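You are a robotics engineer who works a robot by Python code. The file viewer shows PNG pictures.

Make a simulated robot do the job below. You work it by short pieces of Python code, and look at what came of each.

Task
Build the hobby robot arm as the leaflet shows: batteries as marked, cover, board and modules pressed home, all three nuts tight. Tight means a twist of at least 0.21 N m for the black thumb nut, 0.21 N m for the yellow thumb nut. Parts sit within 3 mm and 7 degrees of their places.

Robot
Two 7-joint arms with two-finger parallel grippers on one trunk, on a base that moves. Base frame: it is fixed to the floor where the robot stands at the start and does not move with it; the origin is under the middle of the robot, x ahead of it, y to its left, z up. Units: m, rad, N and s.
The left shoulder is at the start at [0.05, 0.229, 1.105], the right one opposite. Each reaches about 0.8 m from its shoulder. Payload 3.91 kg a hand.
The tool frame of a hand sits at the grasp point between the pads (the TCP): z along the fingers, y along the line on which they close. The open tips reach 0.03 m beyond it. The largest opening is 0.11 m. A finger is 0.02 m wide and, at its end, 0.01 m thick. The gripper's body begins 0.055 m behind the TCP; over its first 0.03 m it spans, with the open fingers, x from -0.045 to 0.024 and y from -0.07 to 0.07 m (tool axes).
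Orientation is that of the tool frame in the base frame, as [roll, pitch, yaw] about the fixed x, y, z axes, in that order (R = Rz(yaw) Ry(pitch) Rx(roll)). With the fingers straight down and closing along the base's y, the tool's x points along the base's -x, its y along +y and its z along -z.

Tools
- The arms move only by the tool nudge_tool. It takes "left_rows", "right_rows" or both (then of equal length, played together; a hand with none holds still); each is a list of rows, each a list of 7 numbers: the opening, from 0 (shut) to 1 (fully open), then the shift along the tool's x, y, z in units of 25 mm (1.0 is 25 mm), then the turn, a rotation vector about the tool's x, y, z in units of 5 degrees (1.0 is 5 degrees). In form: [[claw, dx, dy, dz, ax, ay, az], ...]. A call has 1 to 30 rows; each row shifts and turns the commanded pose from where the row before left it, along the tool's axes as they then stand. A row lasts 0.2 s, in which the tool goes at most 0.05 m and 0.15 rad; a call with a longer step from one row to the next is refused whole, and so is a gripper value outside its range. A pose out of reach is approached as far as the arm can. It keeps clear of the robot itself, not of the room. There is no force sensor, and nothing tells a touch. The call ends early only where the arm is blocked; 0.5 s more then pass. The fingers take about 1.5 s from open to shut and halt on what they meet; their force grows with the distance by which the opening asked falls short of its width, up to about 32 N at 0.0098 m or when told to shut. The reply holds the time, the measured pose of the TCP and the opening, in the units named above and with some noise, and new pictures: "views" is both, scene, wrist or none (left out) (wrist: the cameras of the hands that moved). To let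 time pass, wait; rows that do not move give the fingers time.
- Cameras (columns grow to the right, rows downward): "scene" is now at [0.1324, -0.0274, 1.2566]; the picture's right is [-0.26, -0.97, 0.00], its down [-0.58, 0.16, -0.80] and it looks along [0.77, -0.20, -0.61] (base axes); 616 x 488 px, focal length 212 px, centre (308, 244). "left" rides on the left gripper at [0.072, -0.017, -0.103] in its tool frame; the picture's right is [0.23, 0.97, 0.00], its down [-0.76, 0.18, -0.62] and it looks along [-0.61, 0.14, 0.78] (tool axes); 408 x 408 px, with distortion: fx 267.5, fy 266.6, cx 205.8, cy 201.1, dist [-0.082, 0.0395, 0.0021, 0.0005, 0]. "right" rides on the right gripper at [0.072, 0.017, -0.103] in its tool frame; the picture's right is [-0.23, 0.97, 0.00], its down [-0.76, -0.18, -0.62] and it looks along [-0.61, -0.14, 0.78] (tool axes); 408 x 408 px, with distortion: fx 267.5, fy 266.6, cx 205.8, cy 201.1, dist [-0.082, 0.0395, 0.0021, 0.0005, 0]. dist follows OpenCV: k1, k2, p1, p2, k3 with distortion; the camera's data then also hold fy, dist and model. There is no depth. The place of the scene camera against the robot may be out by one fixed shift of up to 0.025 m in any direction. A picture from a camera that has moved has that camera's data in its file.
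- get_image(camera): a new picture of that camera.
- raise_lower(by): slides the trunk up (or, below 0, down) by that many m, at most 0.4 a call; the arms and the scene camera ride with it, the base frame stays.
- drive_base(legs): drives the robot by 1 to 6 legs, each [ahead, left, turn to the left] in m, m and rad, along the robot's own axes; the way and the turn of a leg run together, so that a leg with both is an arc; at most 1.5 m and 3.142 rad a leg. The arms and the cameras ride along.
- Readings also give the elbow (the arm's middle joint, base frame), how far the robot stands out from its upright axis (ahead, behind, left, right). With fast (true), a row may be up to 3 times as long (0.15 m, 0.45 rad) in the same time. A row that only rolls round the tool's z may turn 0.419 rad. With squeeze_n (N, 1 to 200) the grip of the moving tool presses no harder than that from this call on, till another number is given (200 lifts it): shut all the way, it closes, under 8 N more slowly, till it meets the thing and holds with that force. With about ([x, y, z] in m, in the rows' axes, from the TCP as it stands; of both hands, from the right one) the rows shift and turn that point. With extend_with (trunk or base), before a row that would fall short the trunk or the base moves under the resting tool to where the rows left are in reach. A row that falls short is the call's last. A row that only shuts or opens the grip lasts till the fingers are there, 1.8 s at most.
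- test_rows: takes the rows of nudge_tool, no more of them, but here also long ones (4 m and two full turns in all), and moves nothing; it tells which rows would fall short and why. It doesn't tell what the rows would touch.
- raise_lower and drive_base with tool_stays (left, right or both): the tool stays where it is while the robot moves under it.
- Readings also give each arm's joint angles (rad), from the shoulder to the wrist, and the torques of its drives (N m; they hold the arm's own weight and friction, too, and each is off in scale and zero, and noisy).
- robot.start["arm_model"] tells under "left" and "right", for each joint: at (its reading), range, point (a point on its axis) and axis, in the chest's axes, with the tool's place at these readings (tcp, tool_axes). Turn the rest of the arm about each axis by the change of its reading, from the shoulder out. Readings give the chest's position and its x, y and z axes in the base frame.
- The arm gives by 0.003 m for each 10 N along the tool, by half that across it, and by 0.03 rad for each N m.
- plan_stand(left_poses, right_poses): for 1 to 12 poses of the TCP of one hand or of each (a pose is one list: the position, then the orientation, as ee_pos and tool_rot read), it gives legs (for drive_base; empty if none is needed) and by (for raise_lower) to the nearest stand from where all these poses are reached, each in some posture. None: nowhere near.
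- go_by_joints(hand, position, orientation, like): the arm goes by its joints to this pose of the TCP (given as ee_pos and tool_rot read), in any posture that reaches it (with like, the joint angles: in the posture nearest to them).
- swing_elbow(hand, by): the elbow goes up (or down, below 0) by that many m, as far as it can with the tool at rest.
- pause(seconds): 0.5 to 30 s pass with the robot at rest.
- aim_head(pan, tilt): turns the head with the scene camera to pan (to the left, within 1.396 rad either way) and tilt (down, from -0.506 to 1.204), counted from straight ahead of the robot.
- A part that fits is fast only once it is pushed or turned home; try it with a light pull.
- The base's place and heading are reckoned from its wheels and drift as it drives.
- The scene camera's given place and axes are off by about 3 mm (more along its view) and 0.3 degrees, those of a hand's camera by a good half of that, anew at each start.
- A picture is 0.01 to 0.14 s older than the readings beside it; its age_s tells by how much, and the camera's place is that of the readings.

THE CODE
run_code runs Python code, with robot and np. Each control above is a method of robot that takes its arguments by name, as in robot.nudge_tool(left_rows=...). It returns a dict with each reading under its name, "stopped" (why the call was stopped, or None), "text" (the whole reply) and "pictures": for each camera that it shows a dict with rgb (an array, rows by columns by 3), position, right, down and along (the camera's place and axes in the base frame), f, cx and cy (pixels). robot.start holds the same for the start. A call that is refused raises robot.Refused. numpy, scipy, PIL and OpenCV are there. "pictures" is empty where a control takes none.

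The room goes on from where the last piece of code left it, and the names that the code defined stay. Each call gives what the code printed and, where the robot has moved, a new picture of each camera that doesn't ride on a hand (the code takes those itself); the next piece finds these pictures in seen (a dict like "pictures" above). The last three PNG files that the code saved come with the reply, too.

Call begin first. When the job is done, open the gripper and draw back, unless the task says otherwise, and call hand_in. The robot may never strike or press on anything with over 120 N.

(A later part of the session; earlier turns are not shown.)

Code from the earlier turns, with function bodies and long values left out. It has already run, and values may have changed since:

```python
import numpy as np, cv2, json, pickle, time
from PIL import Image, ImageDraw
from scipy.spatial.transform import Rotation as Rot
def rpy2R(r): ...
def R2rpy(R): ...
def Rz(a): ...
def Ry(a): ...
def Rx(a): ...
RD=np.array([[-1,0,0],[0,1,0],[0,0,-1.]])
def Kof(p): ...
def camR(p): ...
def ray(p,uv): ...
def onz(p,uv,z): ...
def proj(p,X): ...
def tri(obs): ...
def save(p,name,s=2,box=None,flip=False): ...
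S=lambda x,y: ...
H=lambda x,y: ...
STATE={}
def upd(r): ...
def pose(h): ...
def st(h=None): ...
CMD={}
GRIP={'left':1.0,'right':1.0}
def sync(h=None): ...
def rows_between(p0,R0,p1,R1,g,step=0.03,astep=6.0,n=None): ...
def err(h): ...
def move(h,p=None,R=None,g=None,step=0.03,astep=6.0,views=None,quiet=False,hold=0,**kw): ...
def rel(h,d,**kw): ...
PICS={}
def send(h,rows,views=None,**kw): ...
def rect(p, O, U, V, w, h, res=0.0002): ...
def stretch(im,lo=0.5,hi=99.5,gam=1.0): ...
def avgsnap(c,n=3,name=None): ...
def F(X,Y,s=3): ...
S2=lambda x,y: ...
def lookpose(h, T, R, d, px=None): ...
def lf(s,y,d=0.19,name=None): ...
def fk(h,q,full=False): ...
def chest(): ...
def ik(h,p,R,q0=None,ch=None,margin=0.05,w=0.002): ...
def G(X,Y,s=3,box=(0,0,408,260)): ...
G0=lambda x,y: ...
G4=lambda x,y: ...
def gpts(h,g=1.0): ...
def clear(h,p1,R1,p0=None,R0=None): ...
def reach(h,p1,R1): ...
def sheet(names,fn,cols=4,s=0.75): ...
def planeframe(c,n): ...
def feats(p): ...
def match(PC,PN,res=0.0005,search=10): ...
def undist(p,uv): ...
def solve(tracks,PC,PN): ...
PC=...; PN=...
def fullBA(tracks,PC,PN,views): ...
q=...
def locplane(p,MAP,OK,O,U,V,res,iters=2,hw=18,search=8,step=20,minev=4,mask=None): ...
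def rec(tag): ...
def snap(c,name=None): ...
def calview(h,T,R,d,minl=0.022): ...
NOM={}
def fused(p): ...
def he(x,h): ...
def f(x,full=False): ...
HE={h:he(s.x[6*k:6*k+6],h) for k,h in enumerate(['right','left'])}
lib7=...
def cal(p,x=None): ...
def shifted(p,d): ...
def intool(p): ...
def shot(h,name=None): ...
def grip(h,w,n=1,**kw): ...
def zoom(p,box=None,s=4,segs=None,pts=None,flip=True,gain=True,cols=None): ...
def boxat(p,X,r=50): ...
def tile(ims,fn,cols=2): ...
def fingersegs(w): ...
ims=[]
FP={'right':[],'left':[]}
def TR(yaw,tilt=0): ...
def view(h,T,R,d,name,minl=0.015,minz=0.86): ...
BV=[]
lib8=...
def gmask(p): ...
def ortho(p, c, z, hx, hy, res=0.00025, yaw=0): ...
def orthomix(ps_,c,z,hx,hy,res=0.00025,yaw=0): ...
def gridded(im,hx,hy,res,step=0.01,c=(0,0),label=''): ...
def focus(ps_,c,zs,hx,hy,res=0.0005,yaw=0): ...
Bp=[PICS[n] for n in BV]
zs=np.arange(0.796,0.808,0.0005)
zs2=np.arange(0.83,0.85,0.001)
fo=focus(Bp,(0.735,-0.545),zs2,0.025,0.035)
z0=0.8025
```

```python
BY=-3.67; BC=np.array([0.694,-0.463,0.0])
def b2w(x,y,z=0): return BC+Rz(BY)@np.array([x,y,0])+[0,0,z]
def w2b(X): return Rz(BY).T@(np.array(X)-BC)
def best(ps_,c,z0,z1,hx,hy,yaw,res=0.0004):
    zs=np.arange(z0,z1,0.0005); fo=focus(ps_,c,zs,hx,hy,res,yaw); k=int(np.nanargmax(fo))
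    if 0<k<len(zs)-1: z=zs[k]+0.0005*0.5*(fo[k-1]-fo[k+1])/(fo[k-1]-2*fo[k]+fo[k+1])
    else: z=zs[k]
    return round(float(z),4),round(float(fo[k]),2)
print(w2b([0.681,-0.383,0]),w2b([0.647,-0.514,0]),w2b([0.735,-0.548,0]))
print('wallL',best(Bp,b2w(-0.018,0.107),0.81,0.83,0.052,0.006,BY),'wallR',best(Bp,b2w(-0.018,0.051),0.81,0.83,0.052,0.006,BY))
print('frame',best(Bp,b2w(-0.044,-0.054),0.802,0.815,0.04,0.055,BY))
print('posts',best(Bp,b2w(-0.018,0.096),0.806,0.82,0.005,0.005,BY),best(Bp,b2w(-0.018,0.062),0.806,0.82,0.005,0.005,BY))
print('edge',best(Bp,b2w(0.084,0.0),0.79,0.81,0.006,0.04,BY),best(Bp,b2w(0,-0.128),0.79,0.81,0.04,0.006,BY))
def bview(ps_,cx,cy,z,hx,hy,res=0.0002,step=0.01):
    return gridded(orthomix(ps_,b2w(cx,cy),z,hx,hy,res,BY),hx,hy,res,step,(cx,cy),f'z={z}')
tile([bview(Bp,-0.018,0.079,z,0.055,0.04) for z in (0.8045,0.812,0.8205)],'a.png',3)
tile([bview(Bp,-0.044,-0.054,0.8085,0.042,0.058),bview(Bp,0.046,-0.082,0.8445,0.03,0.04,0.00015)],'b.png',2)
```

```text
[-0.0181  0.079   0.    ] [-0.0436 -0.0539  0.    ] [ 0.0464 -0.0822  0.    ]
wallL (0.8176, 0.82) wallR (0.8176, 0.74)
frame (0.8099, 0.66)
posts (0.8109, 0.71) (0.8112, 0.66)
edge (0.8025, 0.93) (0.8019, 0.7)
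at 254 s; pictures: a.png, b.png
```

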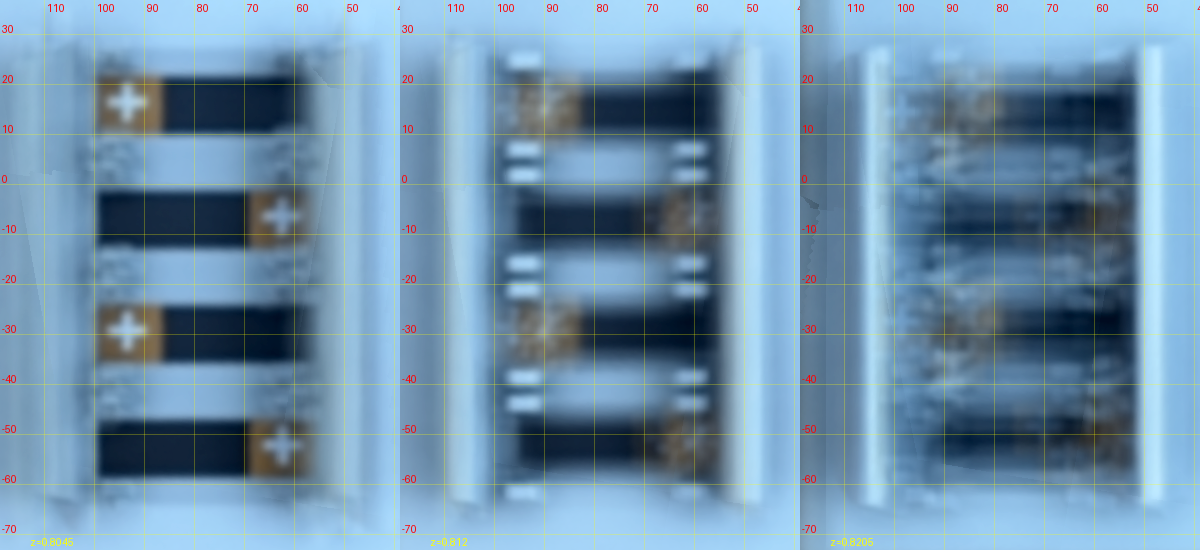

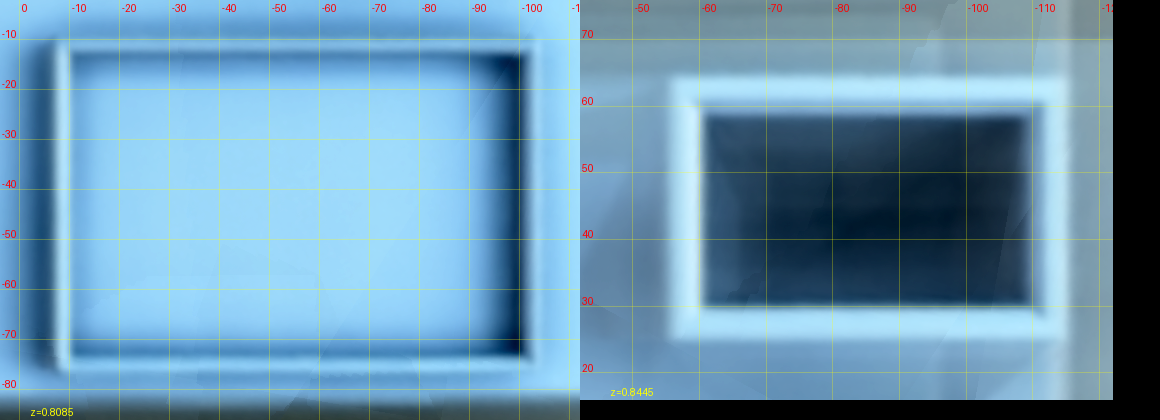

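```python
move('right',p=[0.68,-0.52,0.98],R=TR(-135),quiet=True)
move('right',p=[0.66,-0.55,1.0],R=TR(-30),quiet=True)
TV=[]
L=[([0.68,0.07,0.79],0,10,0.28),([0.68,-0.06,0.79],0,10,0.27),([0.70,-0.15,0.79],0,5,0.27),([0.82,-0.14,0.79],-10,-10,0.28),([0.95,-0.14,0.79],-15,-25,0.31),([0.99,-0.03,0.79],0,-25,0.32),([0.99,0.08,0.79],0,-25,0.34),([0.83,0.06,0.80],0,-5,0.31),([0.78,0.07,0.79],80,0,0.31),([0.70,0.03,0.79],90,0,0.28),([0.70,-0.12,0.79],90,0,0.27),([0.82,-0.08,0.79],90,0,0.28)]
for i,(T,yaw,tilt,d) in enumerate(L):
    if view('left',T,TR(yaw,tilt),d,f'T{i}',minz=0.91) is not None: TV.append(f'T{i}')
sheet(TV,'a.png',3,1.0)
```

```text
T0 [0.678 0.054 0.949] err [-0.4  0.5  1.3] q [ 2.09  0.9  -2.12  1.88 -1.18  1.47 -2.29]
T1 SKIP (1, np.float64(0.908)) True
T2 SKIP (1, np.float64(0.908)) True
T3 SKIP (1, np.float64(0.907)) True
T4 SKIP (1, np.float64(0.908)) True
T5 [ 0.869 -0.051  0.946] err [1.8 2.8 2.6] q [ 1.93  0.48 -2.07  1.49 -1.61  1.04 -2.1 ]
T6 [0.854 0.057 0.96 ] err [1.1 3.5 3.1] q [ 2.01  0.77 -2.11  1.6  -1.59  1.03 -2.3 ]
T7 [0.774 0.04  0.979] err [0.8 1.3 2.8] q [ 2.08  0.77 -2.07  1.66 -1.29  1.35 -2.35]
T8 [0.792 0.027 0.974] err [1.4 2.3 1.7] q [ 2.1   0.62 -2.19  1.49 -1.12  1.34 -1.05]
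T9 [0.716 0.001 0.946] err [1.7 2.3 1. ] q [ 2.13  0.72 -2.19  1.86 -1.23  1.25 -0.61]
T10 SKIP (1, np.float64(0.907)) True
T11 [ 0.836 -0.109  0.946] err [1.3 2.3 2.5] q [ 1.89  0.24 -2.05  1.14 -1.12  1.36 -0.79]
at 276 s; pictures: scene, a.png
```

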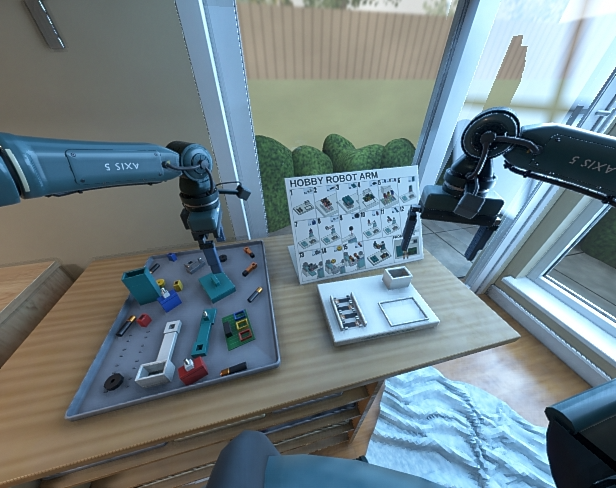

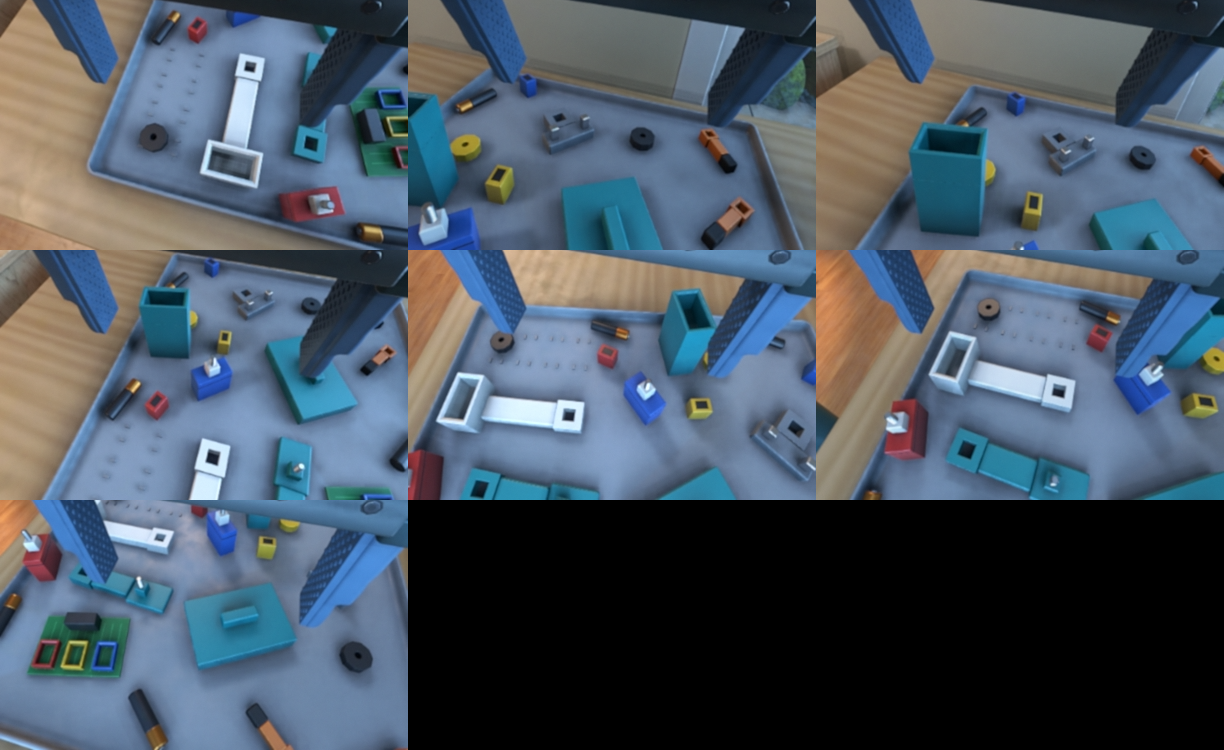

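```python
for i in [10,2,1,3,4]:
    T,yaw,tilt,d=L[i]
    if view('left',T,TR(yaw,tilt),d,f'T{i}',minz=0.88) is not None: TV.append(f'T{i}')
move('left',p=[0.72,0.0,1.0],R=RD,quiet=True)
Tp=[PICS[n] for n in TV]
print('floor dots',best(Tp,(0.72,0.10),0.775,0.795,0.03,0.025,0))
print('board',best(Tp,(0.715,-0.135),0.775,0.80,0.045,0.03,0))
def wview(ps_,cx,cy,z,hx,hy,res=0.0002,step=0.01):
    return gridded(orthomix(ps_,(cx,cy),z,hx,hy,res,0),hx,hy,res,step,(cx,cy),f'z={z}')
wview(Tp,0.85,-0.03,0.797,0.25,0.21,0.0004,0.02).save('a.png')
```

```text
T10 [ 0.715 -0.146  0.937] err [2.  1.9 0.4] q [ 2.04  0.31 -2.08  1.7  -1.15  1.19 -0.38]
T2 [ 0.687 -0.165  0.938] err [1.6 0.8 2.4] q [ 1.88  0.33 -1.88  1.71 -1.22  1.36 -1.85]
T1 [ 0.68  -0.075  0.939] err [0.3 4.  1.4] q [ 1.9   0.59 -1.91  1.82 -1.18  1.44 -2.01]
T3 [ 0.762 -0.146  0.939] err [-0.4  1.   0.4] q [ 1.88  0.37 -1.9   1.65 -1.45  1.25 -2.07]
T4 [ 0.835 -0.129  0.94 ] err [1.  0.4 0.4] q [ 1.86  0.41 -1.95  1.57 -1.67  1.05 -2.18]
floor dots (0.7824, 0.59)
board (0.7948, 0.72)
at 286 s; pictures: scene, a.png
```

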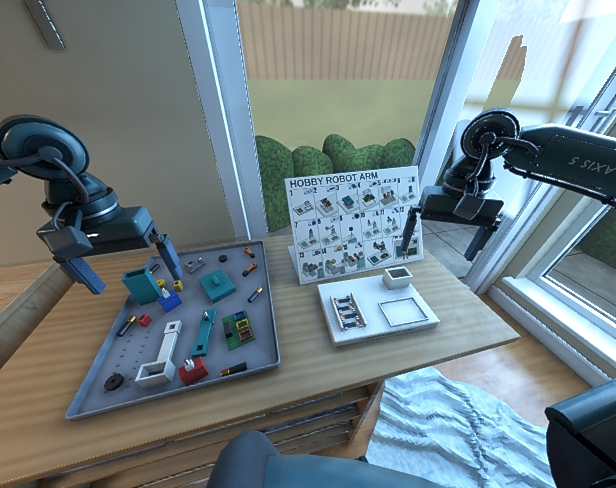

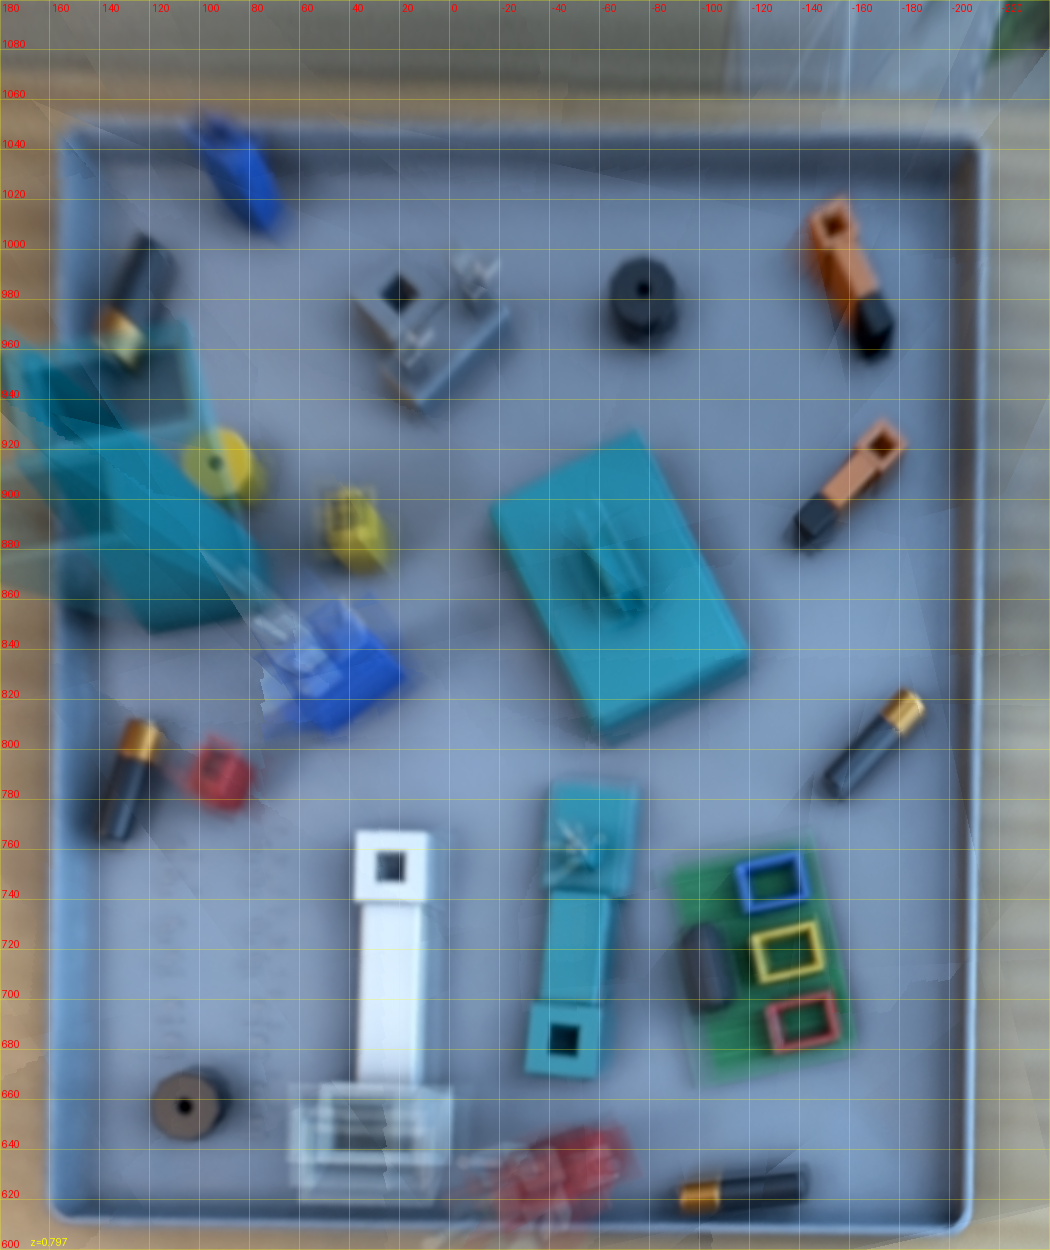

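```python
lib9=r'''
from scipy.ndimage import map_coordinates
def box(x0,x1,y0,y1,z0,z1): return ('b',np.array([min(x0,x1),min(y0,y1),min(z0,z1)],float),np.array([max(x0,x1),max(y0,y1),max(z0,z1)],float))
def cbox(cx,cy,lx,ly,z0,z1): return box(cx-lx/2,cx+lx/2,cy-ly/2,cy+ly/2,z0,z1)
def tube(cx,cy,lx,ly,ix,iy,z0,z1):
    return [box(cx-lx/2,cx-ix/2,cy-ly/2,cy+ly/2,z0,z1),box(cx+ix/2,cx+lx/2,cy-ly/2,cy+ly/2,z0,z1),box(cx-ix/2,cx+ix/2,cy-ly/2,cy-iy/2,z0,z1),box(cx-ix/2,cx+ix/2,cy+iy/2,cy+ly/2,z0,z1)]
def cyl(p0,p1,r): return ('c',np.array(p0,float),np.array(p1,float),r)
def inside(sol,X,eps=0.0):
    m=np.zeros(len(X),bool)
    for s in sol:
        if s[0]=='b': m|=((X>s[1]+eps)&(X<s[2]-eps)).all(1)
        elif s[0]=='c':
            a=s[2]-s[1];L_=np.linalg.norm(a);a=a/L_;d=X-s[1];t=d@a
            m|=(t>eps)&(t<L_-eps)&(np.linalg.norm(d-t[:,None]*a,axis=1)<s[3]-eps)
    return m
NC=24
def edges_of(sol,cam):
    A=[];B=[];K=[]
    for s in sol:
        if s[0]=='b':
            lo,hi=s[1],s[2]
            for ax in range(3):
                o=[i for i in range(3) if i!=ax]
                for i in(0,1):
                    for j in(0,1):
                        a=lo.copy(); a[o[0]]=(lo,hi)[i][o[0]]; a[o[1]]=(lo,hi)[j][o[1]]; b=a.copy(); b[ax]=hi[ax]; A.append(a);B.append(b);K.append(ax)
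        elif s[0]=='c':
            a=s[2]-s[1];a=a/np.linalg.norm(a); r=s[3]; d=cam-s[1]; d=d-a*(d@a); D_=np.linalg.norm(d); u=d/D_; v=np.cross(a,u); ca=min(r/D_,0.99); sa=np.sqrt(1-ca*ca)
            for sg in(-1,1): o=r*(u*ca+sg*v*sa); A.append(s[1]+o);B.append(s[2]+o);K.append(3)
            e1=np.cross(a,[0.3,0.5,0.81]);e1/=np.linalg.norm(e1);e2=np.cross(a,e1); th=np.arange(NC+1)*2*np.pi/NC; C=r*1.005*(np.cos(th)[:,None]*e1+np.sin(th)[:,None]*e2)
            for e in(s[1],s[2]):
                for k in range(NC): A.append(e+C[k]);B.append(e+C[k+1]);K.append(4)
        elif s[0]=='l': A.append(s[1]);B.append(s[2]);K.append(5)
    return np.array(A),np.array(B),np.array(K)
def hidden(sol,X,cam):
    d=cam-X; d/=np.linalg.norm(d,axis=1)[:,None]; m=np.zeros(len(X),bool)
    for s in sol:
        if s[0]=='b':
            e=2e-5; dd=np.where(np.abs(d)<1e-9,1e-9,d); t0=(s[1]-e-X)/dd;t1=(s[2]+e-X)/dd
            tn=np.minimum(t0,t1).max(1);tf=np.maximum(t0,t1).min(1); m|=(tf-np.maximum(tn,0)>0.0006)
        elif s[0]=='c':
            ts=np.r_[np.arange(0.0005,0.02,0.001),np.arange(0.02,0.12,0.003)]
            m|=inside([s],(X[:,None]+d[:,None]*ts[None,:,None]).reshape(-1,3),1.5e-4).reshape(len(X),-1).any(1)
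    return m
def sample_edges(sol,R,t,p,occ=(),gap=2.0,mask=None,skip=None):
    cam=R.T@(np.array(p['position'])-t); A,B,K=edges_of(sol,cam)
    Lp=np.linalg.norm(proj(p,A@R.T+t)-proj(p,B@R.T+t),axis=1); ids=[];fr=[]
    for i in range(len(A)):
        if K[i]==4: ids.append(i);fr.append(0.5);continue
        n=int(min(60,(Lp[i]-3)/gap))
        if n<1: continue
        m_=1.5/Lp[i]; ids+=[i]*n; fr+=list(m_+(1-2*m_)*(np.arange(n)+.5)/n)
    ids=np.array(ids,int);fr=np.array(fr); X=A[ids]+(B-A)[ids]*fr[:,None]; ok=np.ones(len(X),bool)
    for ax in range(3):
        m=K[ids]==ax; o=[i for i in range(3) if i!=ax]; cnt=np.zeros(m.sum(),int)
        for i in(-1,1):
            for j in(-1,1):
                e=np.zeros(3);e[o[0]]=i*1e-4;e[o[1]]=j*1e-4; cnt+=inside(sol,X[m]+e)
        ok[m]=(cnt==1)|(cnt==3)
    ok&=~hidden(sol,X,cam); Xw=X@R.T+t
    if skip is not None: ok&=~skip(X)
    for so,Ro,to in occ: ok&=~hidden(so,(Xw-to)@Ro,Ro.T@(np.array(p['position'])-to))
    uv=proj(p,Xw); mk=gmask(p) if mask is None else mask; iu=np.round(uv).astype(int); inb=(iu>=2).all(1)&(iu<406).all(1)&((Xw-p['position'])@np.array(p['along'])>0.02)
    ok&=inb; ok[ok]=mk[iu[ok,1],iu[ok,0]]>0
    return ids[ok],fr[ok]
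def edge_pts(sol,R,t,p,ids,fr):
    A,B,K=edges_of(sol,R.T@(np.array(p['position'])-t)); return (A[ids]+(B-A)[ids]*fr[:,None])@R.T+t,(B-A)[ids]@R.T
def find_edges(p,X,Dv,rng_,ming=2.5):
    uv=proj(p,X); tg=proj(p,X+Dv/np.linalg.norm(Dv,axis=1)[:,None]*1e-4)-uv; tg/=np.linalg.norm(tg,axis=1)[:,None]+1e-12; nr=np.c_[-tg[:,1],tg[:,0]]
    ss=np.arange(-rng_-1,rng_+1.01,0.25); im=np.asarray(p['rgb'],np.float32); prof=0
    for a in(-1,0,1):
        P=uv[:,None]+nr[:,None]*ss[None,:,None]+tg[:,None]*a
        prof=prof+cv2.remap(im,P[...,0].astype(np.float32),P[...,1].astype(np.float32),cv2.INTER_CUBIC,borderMode=cv2.BORDER_REPLICATE)/3
    g=np.linalg.norm(prof[:,4:]-prof[:,:-4],axis=2)/np.sqrt(3); s2=ss[2:-2]
    pk=np.zeros_like(g,bool); pk[:,1:-1]=(g[:,1:-1]>=g[:,:-2])&(g[:,1:-1]>g[:,2:])
    sc=np.sqrt(g)*np.exp(-0.5*(s2/(0.7*rng_))**2)*pk; k=np.clip(sc.argmax(1),1,len(s2)-2); i=np.arange(len(k))
    den=g[i,k-1]-2*g[i,k]+g[i,k+1]; off=s2[k]+0.25*np.clip(0.5*(g[i,k-1]-g[i,k+1])/np.where(np.abs(den)<1e-6,-1e-6,den),-1,1)
    w=np.clip((g[i,k]-ming)/8,0,1)*(sc.max(1)>0)
    return uv+nr*off[:,None],nr,w
def fit(make,x0,views,sig,ranges=(5,3,2,1.5),occ=(),viewsig=0.0004,skip=None,verbose=True,masks=None):
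    # make(x dict)->(solids,R,t); sig: dict of free names with prior sigma
    names_=list(sig); x=dict(x0); nv=len(views) if viewsig else 0; D_=np.zeros((len(views),3)); sg=np.array([sig[k] for k in names_]); z=np.zeros(len(names_)+3*nv)
    def unpack(z):
        x=dict(x0)
        for i,k in enumerate(names_): x[k]=x0[k]+z[i]*sg[i]
        return x,(z[len(names_):].reshape(-1,3)*viewsig if nv else np.zeros((len(views),3)))
    def vw(k,D_): q=dict(views[k]); q['position']=np.array(q['position'])+D_[k]; return q
    mks=masks or [gmask(v) for v in views]
    for rg in ranges:
        x,D_=unpack(z); sol,R,t=make(x); obs=[]
        for k in range(len(views)):
            q=vw(k,D_); ids,fr=sample_edges(sol,R,t,q,occ,skip=skip,mask=mks[k])
            if len(ids)==0: obs.append(None); continue
            X,Dv=edge_pts(sol,R,t,q,ids,fr); obs.append((ids,fr)+find_edges(q,X,Dv,rg))
        def res(z):
            x,D_=unpack(z); sol,R,t=make(x); r=[]
            for k,o in enumerate(obs):
                if o is None: continue
                q=vw(k,D_); X,_=edge_pts(sol,R,t,q,o[0],o[1]); r.append(((proj(q,X)-o[2])*o[3]).sum(1))
            return np.concatenate(r)
        W=np.concatenate([o[4] for o in obs if o is not None]); r=res(z); J=np.zeros((len(r),len(z)))
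        for i in range(len(z)): dz=z.copy(); dz[i]+=0.01; J[:,i]=(res(dz)-r)/0.01
        dz=np.zeros(len(z))
        for it in range(12):
            rr=r+J@dz; w=W/(1+(rr/max(0.35,rg/5))**2)/1.0**2
            Hs=J.T@(J*w[:,None])+np.eye(len(z)); dz=-np.linalg.solve(Hs,J.T@(w*r)+z)
        z=z+dz
    x,D_=unpack(z); r=res(z); sd=np.sqrt(np.diag(np.linalg.inv(Hs)))[:len(names_)]*sg
    if verbose: print('fit n=%d med|r|=%.2f px '%((W>0.3).sum(),np.median(np.abs(r[W>0.3]))),', '.join(f'{k}={x[k]:.2f}({s:.2f})' if sig[k]>0.1 else f'{k}={x[k]*1000:.2f}({s*1000:.2f})' for k,s in zip(names_,sd)))
    return x,[vw(k,D_) for k in range(len(views))]
def overlay(p,objs,center=None,r=50,s=5,occ=(),box_=None,usemask=True):
    P=[];C=[];pal=[(255,0,0),(0,255,0),(255,255,0),(255,0,255)]
    for k,(sol,R,t) in enumerate(objs):
        oc=list(occ)+[o for j,o in enumerate(objs) if j!=k]
        ids,fr=sample_edges(sol,R,t,p,oc,gap=1.5,mask=None if usemask else np.full((408,408),255,np.uint8))
        if len(ids): X,_=edge_pts(sol,R,t,p,ids,fr); P+=list(X); C+=[pal[k%4]]*len(X)
    c=objs[0][2] if center is None else center
    return zoom(p,box_ or boxat(p,c,r),s,pts=np.array(P) if P else None,cols=C)
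def RT(x): return Rz(x['yaw'])@Ry(x.get('pit',0))@Rx(x.get('rol',0)),np.array([x['x'],x['y'],x['z']])
def mk_batt(x):
    # local +x is the plus end; origin at the middle of the body
    L_=x['L'];r=x['r']; return ([cyl([-L_/2,0,0],[L_/2-x['cap'],0,0],r),cyl([L_/2-x['cap'],0,0],[L_/2,0,0],r)],)+RT(x)
'''
open('lib9.py','w').write(lib9); exec(lib9)
move('left',p=[0.66,0.15,1.02],R=RD,quiet=True)
move('right',p=[0.66,-0.30,0.97],R=TR(0),quiet=True)
V1=[]
for i,(T,yaw,tilt,d) in enumerate([([0.80,-0.17,0.79],0,0,0.21),([0.80,-0.17,0.79],-70,0,0.21),([0.63,-0.12,0.79],-90,0,0.23),([0.63,-0.12,0.79],0,10,0.23),([0.63,-0.12,0.79],-170,0,0.23)]):
    if view('right',T,TR(yaw,tilt),d,f'A{i}',minz=0.83) is not None: V1.append(f'A{i}')
sheet(V1,'a.png',3,1.0)
```

```text
A0 [ 0.796 -0.162  0.881] err [-2.  -0.5 -1. ] q [ 1.57  0.02 -1.7   1.09 -1.51  1.46 -2.09]
A1 [ 0.806 -0.164  0.881] err [-1.5  0.1 -0.1] q [ 1.58  0.   -1.71  1.02 -1.49  1.46 -0.91]
A2 [ 0.64  -0.109  0.9  ] err [-2.2 -1.1 -0.5] q [ 1.68  0.   -1.71  1.63 -1.47  1.42  0.03]
A3 [ 0.638 -0.11   0.9  ] err [-1.2 -0.8  0.1] q [ 1.57  0.01 -1.61  1.51 -1.39  1.55 -1.65]
A4 [ 0.643 -0.128  0.9  ] err [ 0.3 -0.  -1.9] q [ 1.76  0.05 -1.78  1.68 -1.4   1.36  1.4 ]
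at 308 s; pictures: scene, a.png
```

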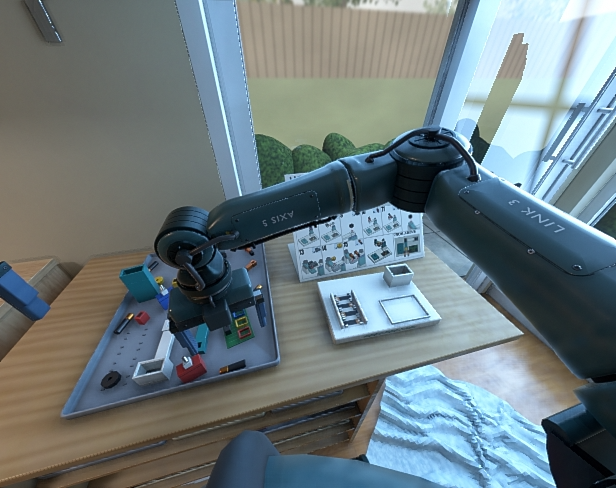

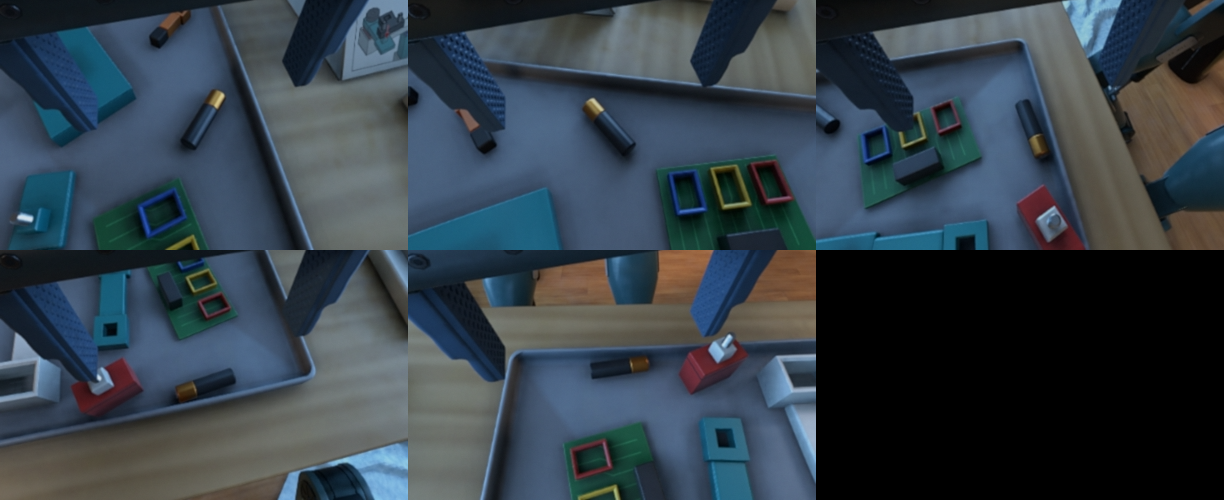

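```python
move('right',p=[0.66,-0.2,0.95],R=TR(-100),quiet=True)
b2=dict(x=0.8005,y=-0.1675,z=0.790,yaw=-45,L=0.049,r=0.007,cap=0.014)
vs=[PICS[n] for n in ['A0','A1','T11','T3']]
b2,vv=fit(mk_batt,b2,vs,dict(x=.003,y=.003,z=.002,yaw=5,L=.002,r=.001,cap=.002))
ims=[overlay(v,[mk_batt(b2)],r=45,s=4) for v in vv[:3]]
b1=dict(b2,x=0.6235,y=-0.117,yaw=95)
vs=[PICS[n] for n in ['A2','A3','A4']]
b1,vv=fit(mk_batt,b1,vs,dict(x=.003,y=.003,z=.002,yaw=5,L=.002,r=.001,cap=.002))
ims+=[overlay(v,[mk_batt(b1)],r=45,s=4) for v in vv]
tile(ims,'a.png',3)
A=[PICS[n] for n in ['A2','A3','A4','T1','T2','T10']]
print('rim',best(A,(0.609,-0.17),0.79,0.815,0.006,0.025,0),best(A,(0.62,-0.2),0.79,0.815,0.02,0.015,0))
tile([wview(A,0.635,-0.10,z,0.04,0.07,0.00025) for z in (0.79,0.80)],'b.png',2)
```

```text
fit n=417 med|r|=0.16 px  x=802.35(0.26), y=-167.93(0.24), z=791.26(0.62), yaw=-42.72(0.26), L=50.52(0.33), r=6.71(0.06), cap=13.82(0.23)
fit n=326 med|r|=0.16 px  x=622.22(0.27), y=-117.35(0.28), z=790.04(0.76), yaw=95.99(0.31), L=48.00(0.28), r=6.67(0.08), cap=15.05(0.21)
rim (0.7976, 0.84) (0.7991, 0.79)
at 310 s; pictures: scene, a.png, b.png
```

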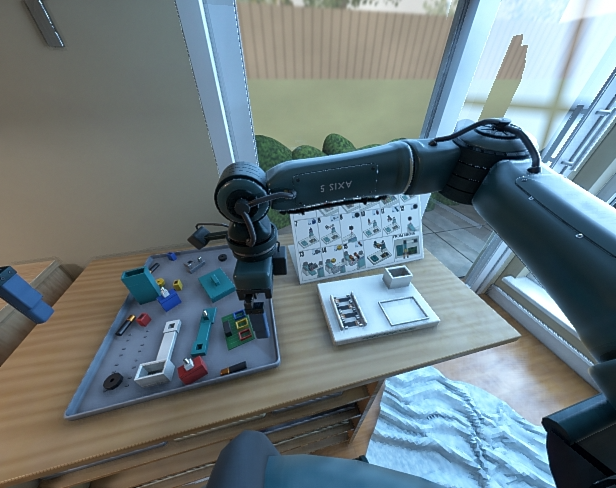

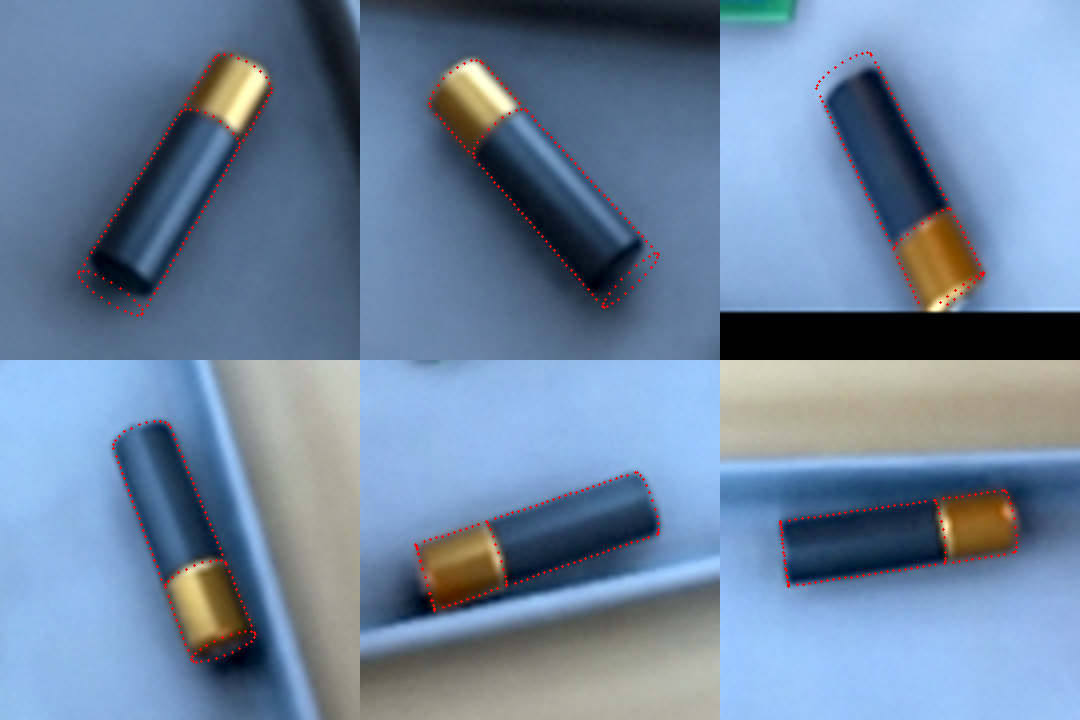

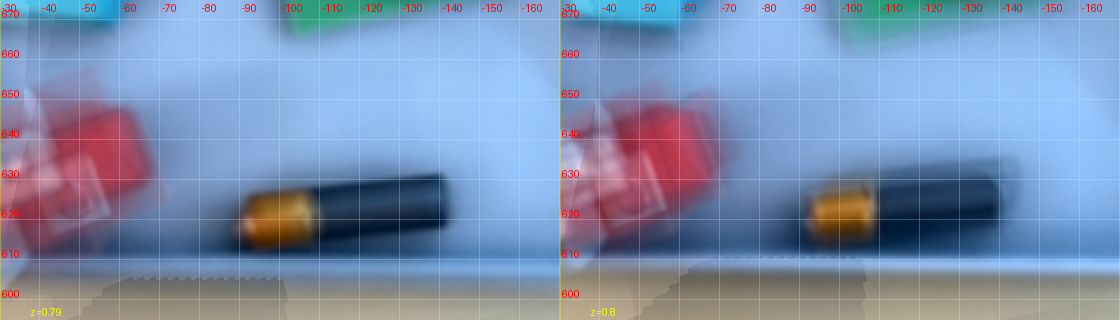

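```python
b2=dict(x=0.8033,y=-0.169,z=0.790,yaw=-43,L=0.048,r=0.0068,cap=0.015)
vs=[PICS[n] for n in ['A0','A1','T11','T3']]
b2,vv=fit(mk_batt,b2,vs,dict(x=.003,y=.003,z=.002,yaw=5))
tile([overlay(v,[mk_batt(b2)],r=45,s=4) for v in vv[:3]],'a.png',3)
def meas(h):
    p=shot(h); return p['tcp'][0]
move('right',p=[0.785,-0.108,0.92],R=TR(-30),quiet=True)
grip('right',0)
move('right',p=[0.785,-0.108,0.83],quiet=True,hold=2)
for z in [0.822,0.819,0.817,0.815,0.8135,0.812,0.8105,0.809,0.8075,0.809]:
    move('right',p=[0.785,-0.108,z],quiet=True,hold=2)
    m=meas('right'); c,Rc=chest(); print(z,(m*1000).round(1),round((Rc@fk('right',STATE['right_joint angles'])[0]+c)[2]*1000,1),STATE['right_joint torques'][:4])
    if m[2]-z>0.004: break
move('right',p=[0.785,-0.108,0.87],quiet=True)
```

```text
fit n=432 med|r|=0.19 px  x=804.17(0.24), y=-169.58(0.23), z=790.72(0.54), yaw=-42.79(0.25)
0.822 [ 783.8 -109.7  820.6] 821.6 [15.2, -0.48, 4.55, -0.17]
0.819 [ 785.3 -109.2  817.5] 818.1 [15.14, -0.19, 4.66, -0.47]
0.817 [ 784.9 -107.7  816.6] 816.4 [14.84, -1.17, 4.24, -0.51]
0.815 [ 785.1 -108.8  814.3] 814.3 [15.1, -0.86, 4.37, -0.55]
0.8135 [ 785.2 -108.8  813.8] 814.6 [13.99, -0.53, 3.6, -0.4]
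0.812 [ 785.1 -108.8  813.8] 814.2 [13.29, -0.6, 3.41, -0.44]
0.8105 [ 785.1 -108.7  813.9] 814.3 [10.89, -0.87, 2.63, 0.21]
0.809 [ 785.1 -108.7  813.9] 814.4 [10.27, -1.39, 2.5, -0.11]
at 323 s; pictures: scene, a.png
```

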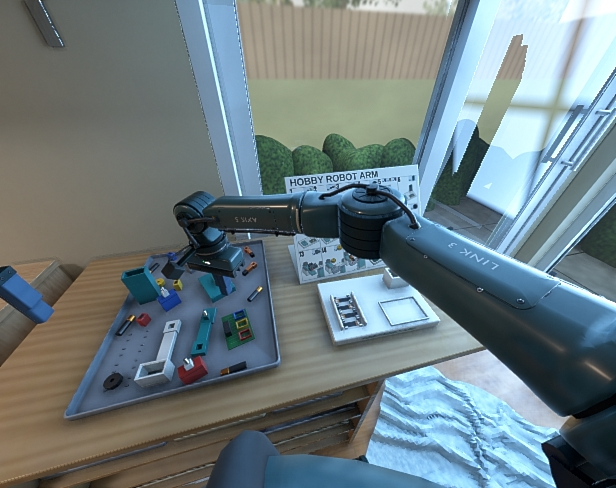

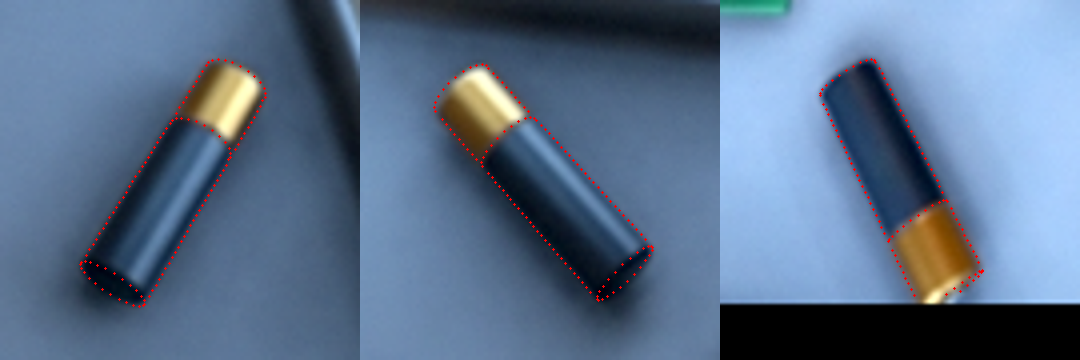

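```python
lib10=r'''
FLOOR=0.7837; TIP=0.0303
def jac(h):
    c,Rc=chest(); P,R,pts,axs=fk(h,STATE[h+'_joint angles'],True)
    return np.array([np.r_[Rc@np.cross(a,P-p),Rc@a] for p,a in zip(pts,axs)])
TAU0={}
def tare(h): TAU0[h]=np.array(STATE[h+'_joint torques'])
def force(h):
    # force that the tool puts on the room, from the change of the drive torques
    J=jac(h)[:,:3]; d=np.array(STATE[h+'_joint torques'])-TAU0[h]; w=np.array([1,1,1.5,1.5,3,3,3.])
    return np.linalg.lstsq(J*w[:,None],d*w,rcond=None)[0]
def rep(h,tag=''):
    p=shot(h); pf,Rf=p['tcp']; pc,Rc=CMD[h]
    s=f'{tag} {h} tcp {(pf*1000).round(1)} err {((pf-pc)*1000).round(1)} rot {np.degrees(Rot.from_matrix(Rf@Rc.T).as_rotvec()).round(2)} open {STATE[h+"_opening"]*1000:.1f}'
    if h in TAU0: s+=f' F {force(h).round(1)}'
    print(s); return p
def mv(h,p=None,R=None,**kw):
    kw.setdefault('quiet',True); kw.setdefault('hold',1); r=move(h,p,R,**kw)
    if STATE.get('bad'): raise RuntimeError('move fell short or was blocked')
    return r
def up(h,z,**kw):
    p=CMD[h][0].copy(); p[2]=z; return mv(h,p,**kw)
def close(h,n=20):
    GRIP[h]=0.0; send(h,[[0,0,0,0,0,0,0]]*2,squeeze_n=n); return STATE[h+'_opening']
def toolobj(obj,p):
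    sol,R,t=obj; pf,Rf=p['tcp']; return sol,Rf.T@R,Rf.T@(t-pf)
def worldobj(obj,tcp):
    sol,R,t=obj; pf,Rf=tcp; return sol,Rf@R,pf+Rf@t
'''
open('lib10.py','w').write(lib10); exec(lib10)
h='right'
grip(h,0.032)
G1=np.array([b2['x'],b2['y'],FLOOR+TIP+0.0018])+Rz(b2['yaw'])@[0.0007,0,0]
mv(h,G1+[0,0,0.05],TR(b2['yaw'])); rep(h)
mv(h,G1+[0,0,0.02]); p1=rep(h)
mv(h,G1,step=0.01); p2=rep(h)
tile([overlay(p,[mk_batt(b2)],r=65,s=4) for p in (p1,p2)],'a.png')
```

```text
right tcp [ 803.4 -170.4  866.4] err [-1.3 -0.3  0.6] rot [-0.05 -0.05  0.  ] open 31.8
 right tcp [ 804.8 -168.5  835.9] err [0.1 1.5 0.1] rot [-0.06 -0.05  0.07] open 31.8
 right tcp [ 804.3 -168.9  816.2] err [-0.4  1.2  0.4] rot [-0.08 -0.09  0.06] open 31.8
at 326 s; pictures: scene, a.png
```

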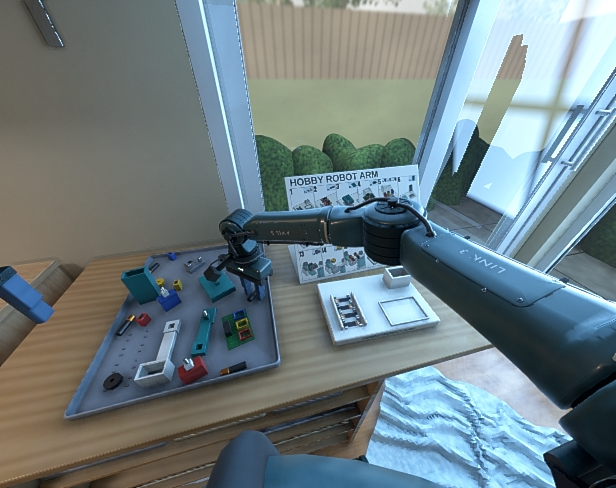

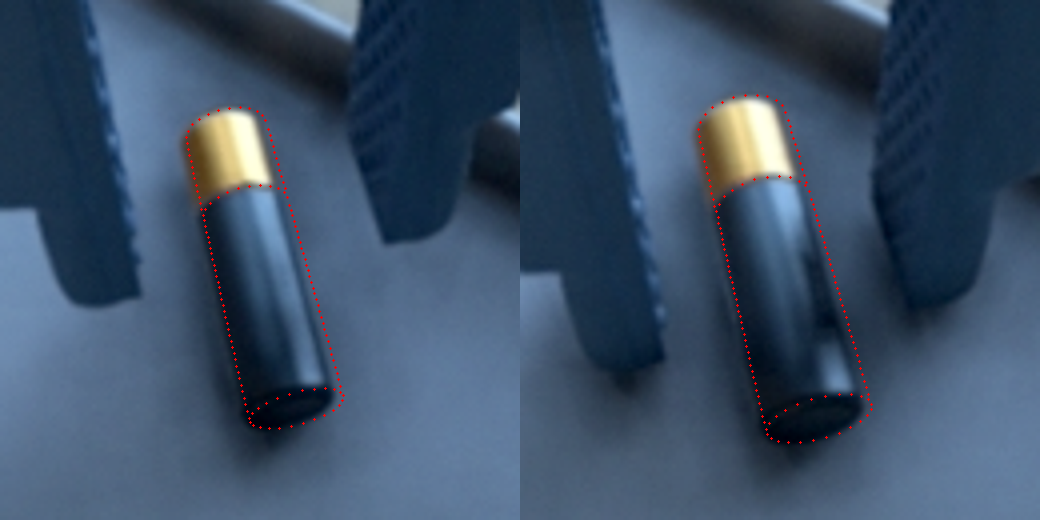

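```python
print(close(h,20)); pg=rep(h)
up(h,0.86,step=0.015); p=rep(h)
def inhand(mk,x0,p,sig,**kw):
    # pose in the 'upright' tool frame: axes RD^T flipped so that z is up, origin at the TCP
    q=dict(p); t,Rm=HE[p['cam']]; q['position']=RD@t; q['right'],q['down'],q['along']=(RD@Rm).T; q['tcp']=(np.zeros(3),RD); q['calibrated']=True
    x,_=fit(mk,x0,[q],sig,viewsig=0,**kw); return x,q
def hand2w(mk,x,tcp):
    sol,R,t=mk(x); Rh=tcp[1]@RD.T; return sol,Rh@R,tcp[0]+Rh@t
IH,q=inhand(mk_batt,dict(b2,x=-0.0007,y=0,z=FLOOR+0.0069-0.8160,yaw=0),p,dict(x=.002,y=.0005,z=.0003,yaw=2,pit=1))
def mk_base(x,parts='wmpfs'):
    z0=x['top']; S_=[cbox(x['px'],x['py'],x['plx'],x['ply'],0.781,z0)]
    bx,by=x['bx'],x['by']
    if 'w' in parts:
        for s in(-1,1): S_.append(cbox(bx,by+s*x['wy'],x['wl'],x['wt'],z0,x['wz']))
    for k in range(4):
        cx=bx+(1.5-k)*x['pitch']
        if 'p' in parts:
            for s in(-1,1):
                for t in(-1,1): S_.append(cbox(cx+s*x['qx'],by+t*x['qy'],0.0025,0.006,z0,x['qz']))
        if 'm' in parts:
            zz=x['mz']; s=1 if k%2==0 else -1; mw=x['mw']/2
            for e in(-1,1): S_.append(('l',np.array([cx+e*mw,by-0.012,zz]),np.array([cx+e*mw,by+0.012,zz])))
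            S_.append(('l',np.array([cx-mw,by+s*x['mo'],zz]),np.array([cx+mw,by+s*x['mo'],zz])))
    if 'f' in parts: S_+=tube(x['fx'],x['fy'],x['flx'],x['fly'],x['flx']-2*x['ft'],x['fly']-2*x['ft'],z0,x['fz'])
    if 's' in parts: S_+=tube(x['sx'],x['sy'],x['slx'],x['sly'],x['slx']-2*x['st'],x['sly']-2*x['st'],z0,x['sz'])
    return (S_,)+RT(x)
BASE=dict(x=BC[0],y=BC[1],z=0,yaw=BY,top=0.804,px=0,py=0,plx=0.166,ply=0.256,bx=-0.0182,by=0.078,wy=0.0272,wl=0.092,wt=0.004,wz=0.8185,pitch=0.023,qx=0.009,qy=0.0165,qz=0.811,mz=0.8045,mw=0.0116,mo=0.0086,fx=-0.0433,fy=-0.055,flx=0.067,fly=0.096,ft=0.0026,fz=0.81,sx=0.0447,sy=-0.0853,slx=0.04,sly=0.06,st=0.005,sz=0.8445)
sig={k:0.001 for k in BASE if k not in('x','y','z','yaw')}; sig['yaw']=0.5
t0_=time.time(); BASE,vv=fit(mk_base,BASE,Bp,sig,ranges=(3,2,1.5)); print(time.time()-t0_)
tile([overlay(q,[mk_batt(IH)],r=65,s=4)],'a.png',1)
tile([overlay(vv[i],[mk_base(BASE)],s=3,box_=(20,0,408,240)) for i in (3,0)],'b.png',1)
```

```text
0.0128
 right tcp [ 804.4 -169.   815.9] err [-0.2  1.   0.1] rot [-0.08 -0.09  0.06] open 12.8
 right tcp [ 804.3 -169.4  860.9] err [-0.4  0.6  0.9] rot [ 0.   -0.02 -0.01] open 12.8
Traceback (most recent call last):
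  File "code40", line 9, in <module>
    IH,q=inhand(mk_batt,dict(b2,x=-0.0007,y=0,z=FLOOR+0.0069-0.8160,yaw=0),p,dict(x=.002,y=.0005,z=.0003,yaw=2,pit=1))
         ~~~~~~^^^^^^^^^^^^^^^^^^^^^^^^^^^^^^^^^^^^^^^^^^^^^^^^^^^^^^^^^^^^^^^^^^^^^^^^^^^^^^^^^^^^^^^^^^^^^^^^^^^^^^^
  File "code40", line 6, in inhand
    x,_=fit(mk,x0,[q],sig,viewsig=0,**kw); return x,q
        ~~~^^^^^^^^^^^^^^^^^^^^^^^^^^^^^^
KeyError: 'pit'
at 328 s; pictures: scene
```

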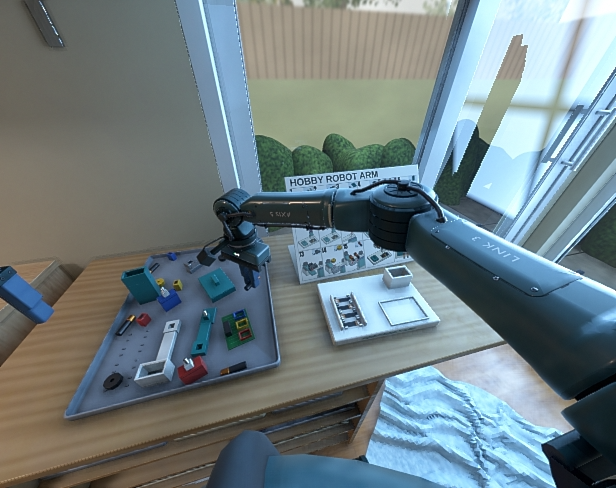

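```python
lib11=r'''
def handview(p):
    q=dict(p); t,Rm=HE[p['cam']]; q['position']=RD@t; q['right'],q['down'],q['along']=(RD@Rm).T; q['tcp']=(np.zeros(3),RD); q['calibrated']=True; return q
def inhand(mk,x0,p,sig,**kw):
    # pose in the 'upright' hand frame: origin at the TCP, z up, x away from the camera
    qs=[handview(a) for a in (p if isinstance(p,list) else [p])]
    x,_=fit(mk,{'pit':0,'rol':0,**x0},qs,sig,viewsig=0,**kw); return x,qs[-1]
def hand2w(mk,x,tcp):
    sol,R,t=mk(x); Rh=tcp[1]@RD.T; return sol,Rh@R,tcp[0]+Rh@t
def mk_base(x,parts='wmpfs'):
    z0=x['top']; S_=[cbox(x['px'],x['py'],x['plx'],x['ply'],0.781,z0)]
    bx,by=x['bx'],x['by']
    if 'w' in parts:
        for s in(-1,1): S_.append(cbox(bx,by+s*x['wy'],x['wl'],x['wt'],z0,x['wz']))
    for k in range(4):
        cx=bx+(1.5-k)*x['pitch']
        if 'p' in parts:
            for s in(-1,1):
                for t in(-1,1): S_.append(cbox(cx+s*x['qx'],by+t*x['qy'],0.0025,0.006,z0,x['qz']))
        if 'm' in parts:
            zz=x['mz']; s=1 if k%2==0 else -1; mw=x['mw']/2
            for e in(-1,1): S_.append(('l',np.array([cx+e*mw,by-0.012,zz]),np.array([cx+e*mw,by+0.012,zz])))
            S_.append(('l',np.array([cx-mw,by+s*x['mo'],zz]),np.array([cx+mw,by+s*x['mo'],zz])))
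    if 'f' in parts: S_+=tube(x['fx'],x['fy'],x['flx'],x['fly'],x['flx']-2*x['ft'],x['fly']-2*x['ft'],z0,x['fz'])
    if 's' in parts: S_+=tube(x['sx'],x['sy'],x['slx'],x['sly'],x['slx']-2*x['st'],x['sly']-2*x['st'],z0,x['sz'])
    return (S_,)+RT(x)
'''
open('lib11.py','w').write(lib11); exec(lib11)
IH,q=inhand(mk_batt,dict(b2,x=-0.0007,y=0,z=FLOOR+0.0069-0.8160,yaw=0),p,dict(x=.002,y=.0005,z=.0003,yaw=2,pit=1))
BASE=dict(x=BC[0],y=BC[1],z=0,yaw=BY,top=0.804,px=0,py=0,plx=0.166,ply=0.256,bx=-0.0182,by=0.078,wy=0.0272,wl=0.092,wt=0.004,wz=0.8185,pitch=0.023,qx=0.009,qy=0.0165,qz=0.811,mz=0.8045,mw=0.0116,mo=0.0086,fx=-0.0433,fy=-0.055,flx=0.067,fly=0.096,ft=0.0026,fz=0.81,sx=0.0447,sy=-0.0853,slx=0.04,sly=0.06,st=0.005,sz=0.8445)
sig={k:0.001 for k in BASE if k not in('x','y','z','yaw')}; sig['yaw']=0.5
t0_=time.time(); BASE,vv=fit(mk_base,BASE,Bp,sig,ranges=(3,2,1.5)); print(time.time()-t0_)
tile([overlay(q,[mk_batt(IH)],r=65,s=4)],'a.png',1)
tile([overlay(vv[i],[mk_base(BASE)],s=3,box_=(20,0,408,240)) for i in (3,0)],'b.png',1)
```

```text
fit n=57 med|r|=0.36 px  x=0.28(0.25), y=0.25(0.14), z=-25.41(0.29), yaw=1.03(0.43), pit=0.46(0.83)
fit n=9831 med|r|=0.25 px  top=804.17(0.25), px=-0.31(0.14), py=0.32(0.14), plx=166.71(0.20), ply=256.83(0.29), bx=-18.34(0.14), by=77.65(0.15), wy=27.74(0.04), wl=91.48(0.28), wt=4.89(0.05), wz=817.19(0.25), pitch=22.85(0.04), qx=8.85(0.05), qy=16.28(0.90), qz=811.23(0.32), mz=804.64(0.27), mw=11.66(0.07), mo=8.75(0.09), fx=-42.93(0.14), fy=-54.46(0.15), flx=65.98(0.09), fly=94.96(0.12), ft=2.39(0.04), fz=810.14(0.25), sx=44.50(0.15), sy=-84.86(0.17), slx=39.06(0.10), sly=59.19(0.14), st=5.10(0.06), sz=844.44(0.25), yaw=-3.67(0.02)
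6.2385642528533936
at 328 s; pictures: a.png, b.png
```

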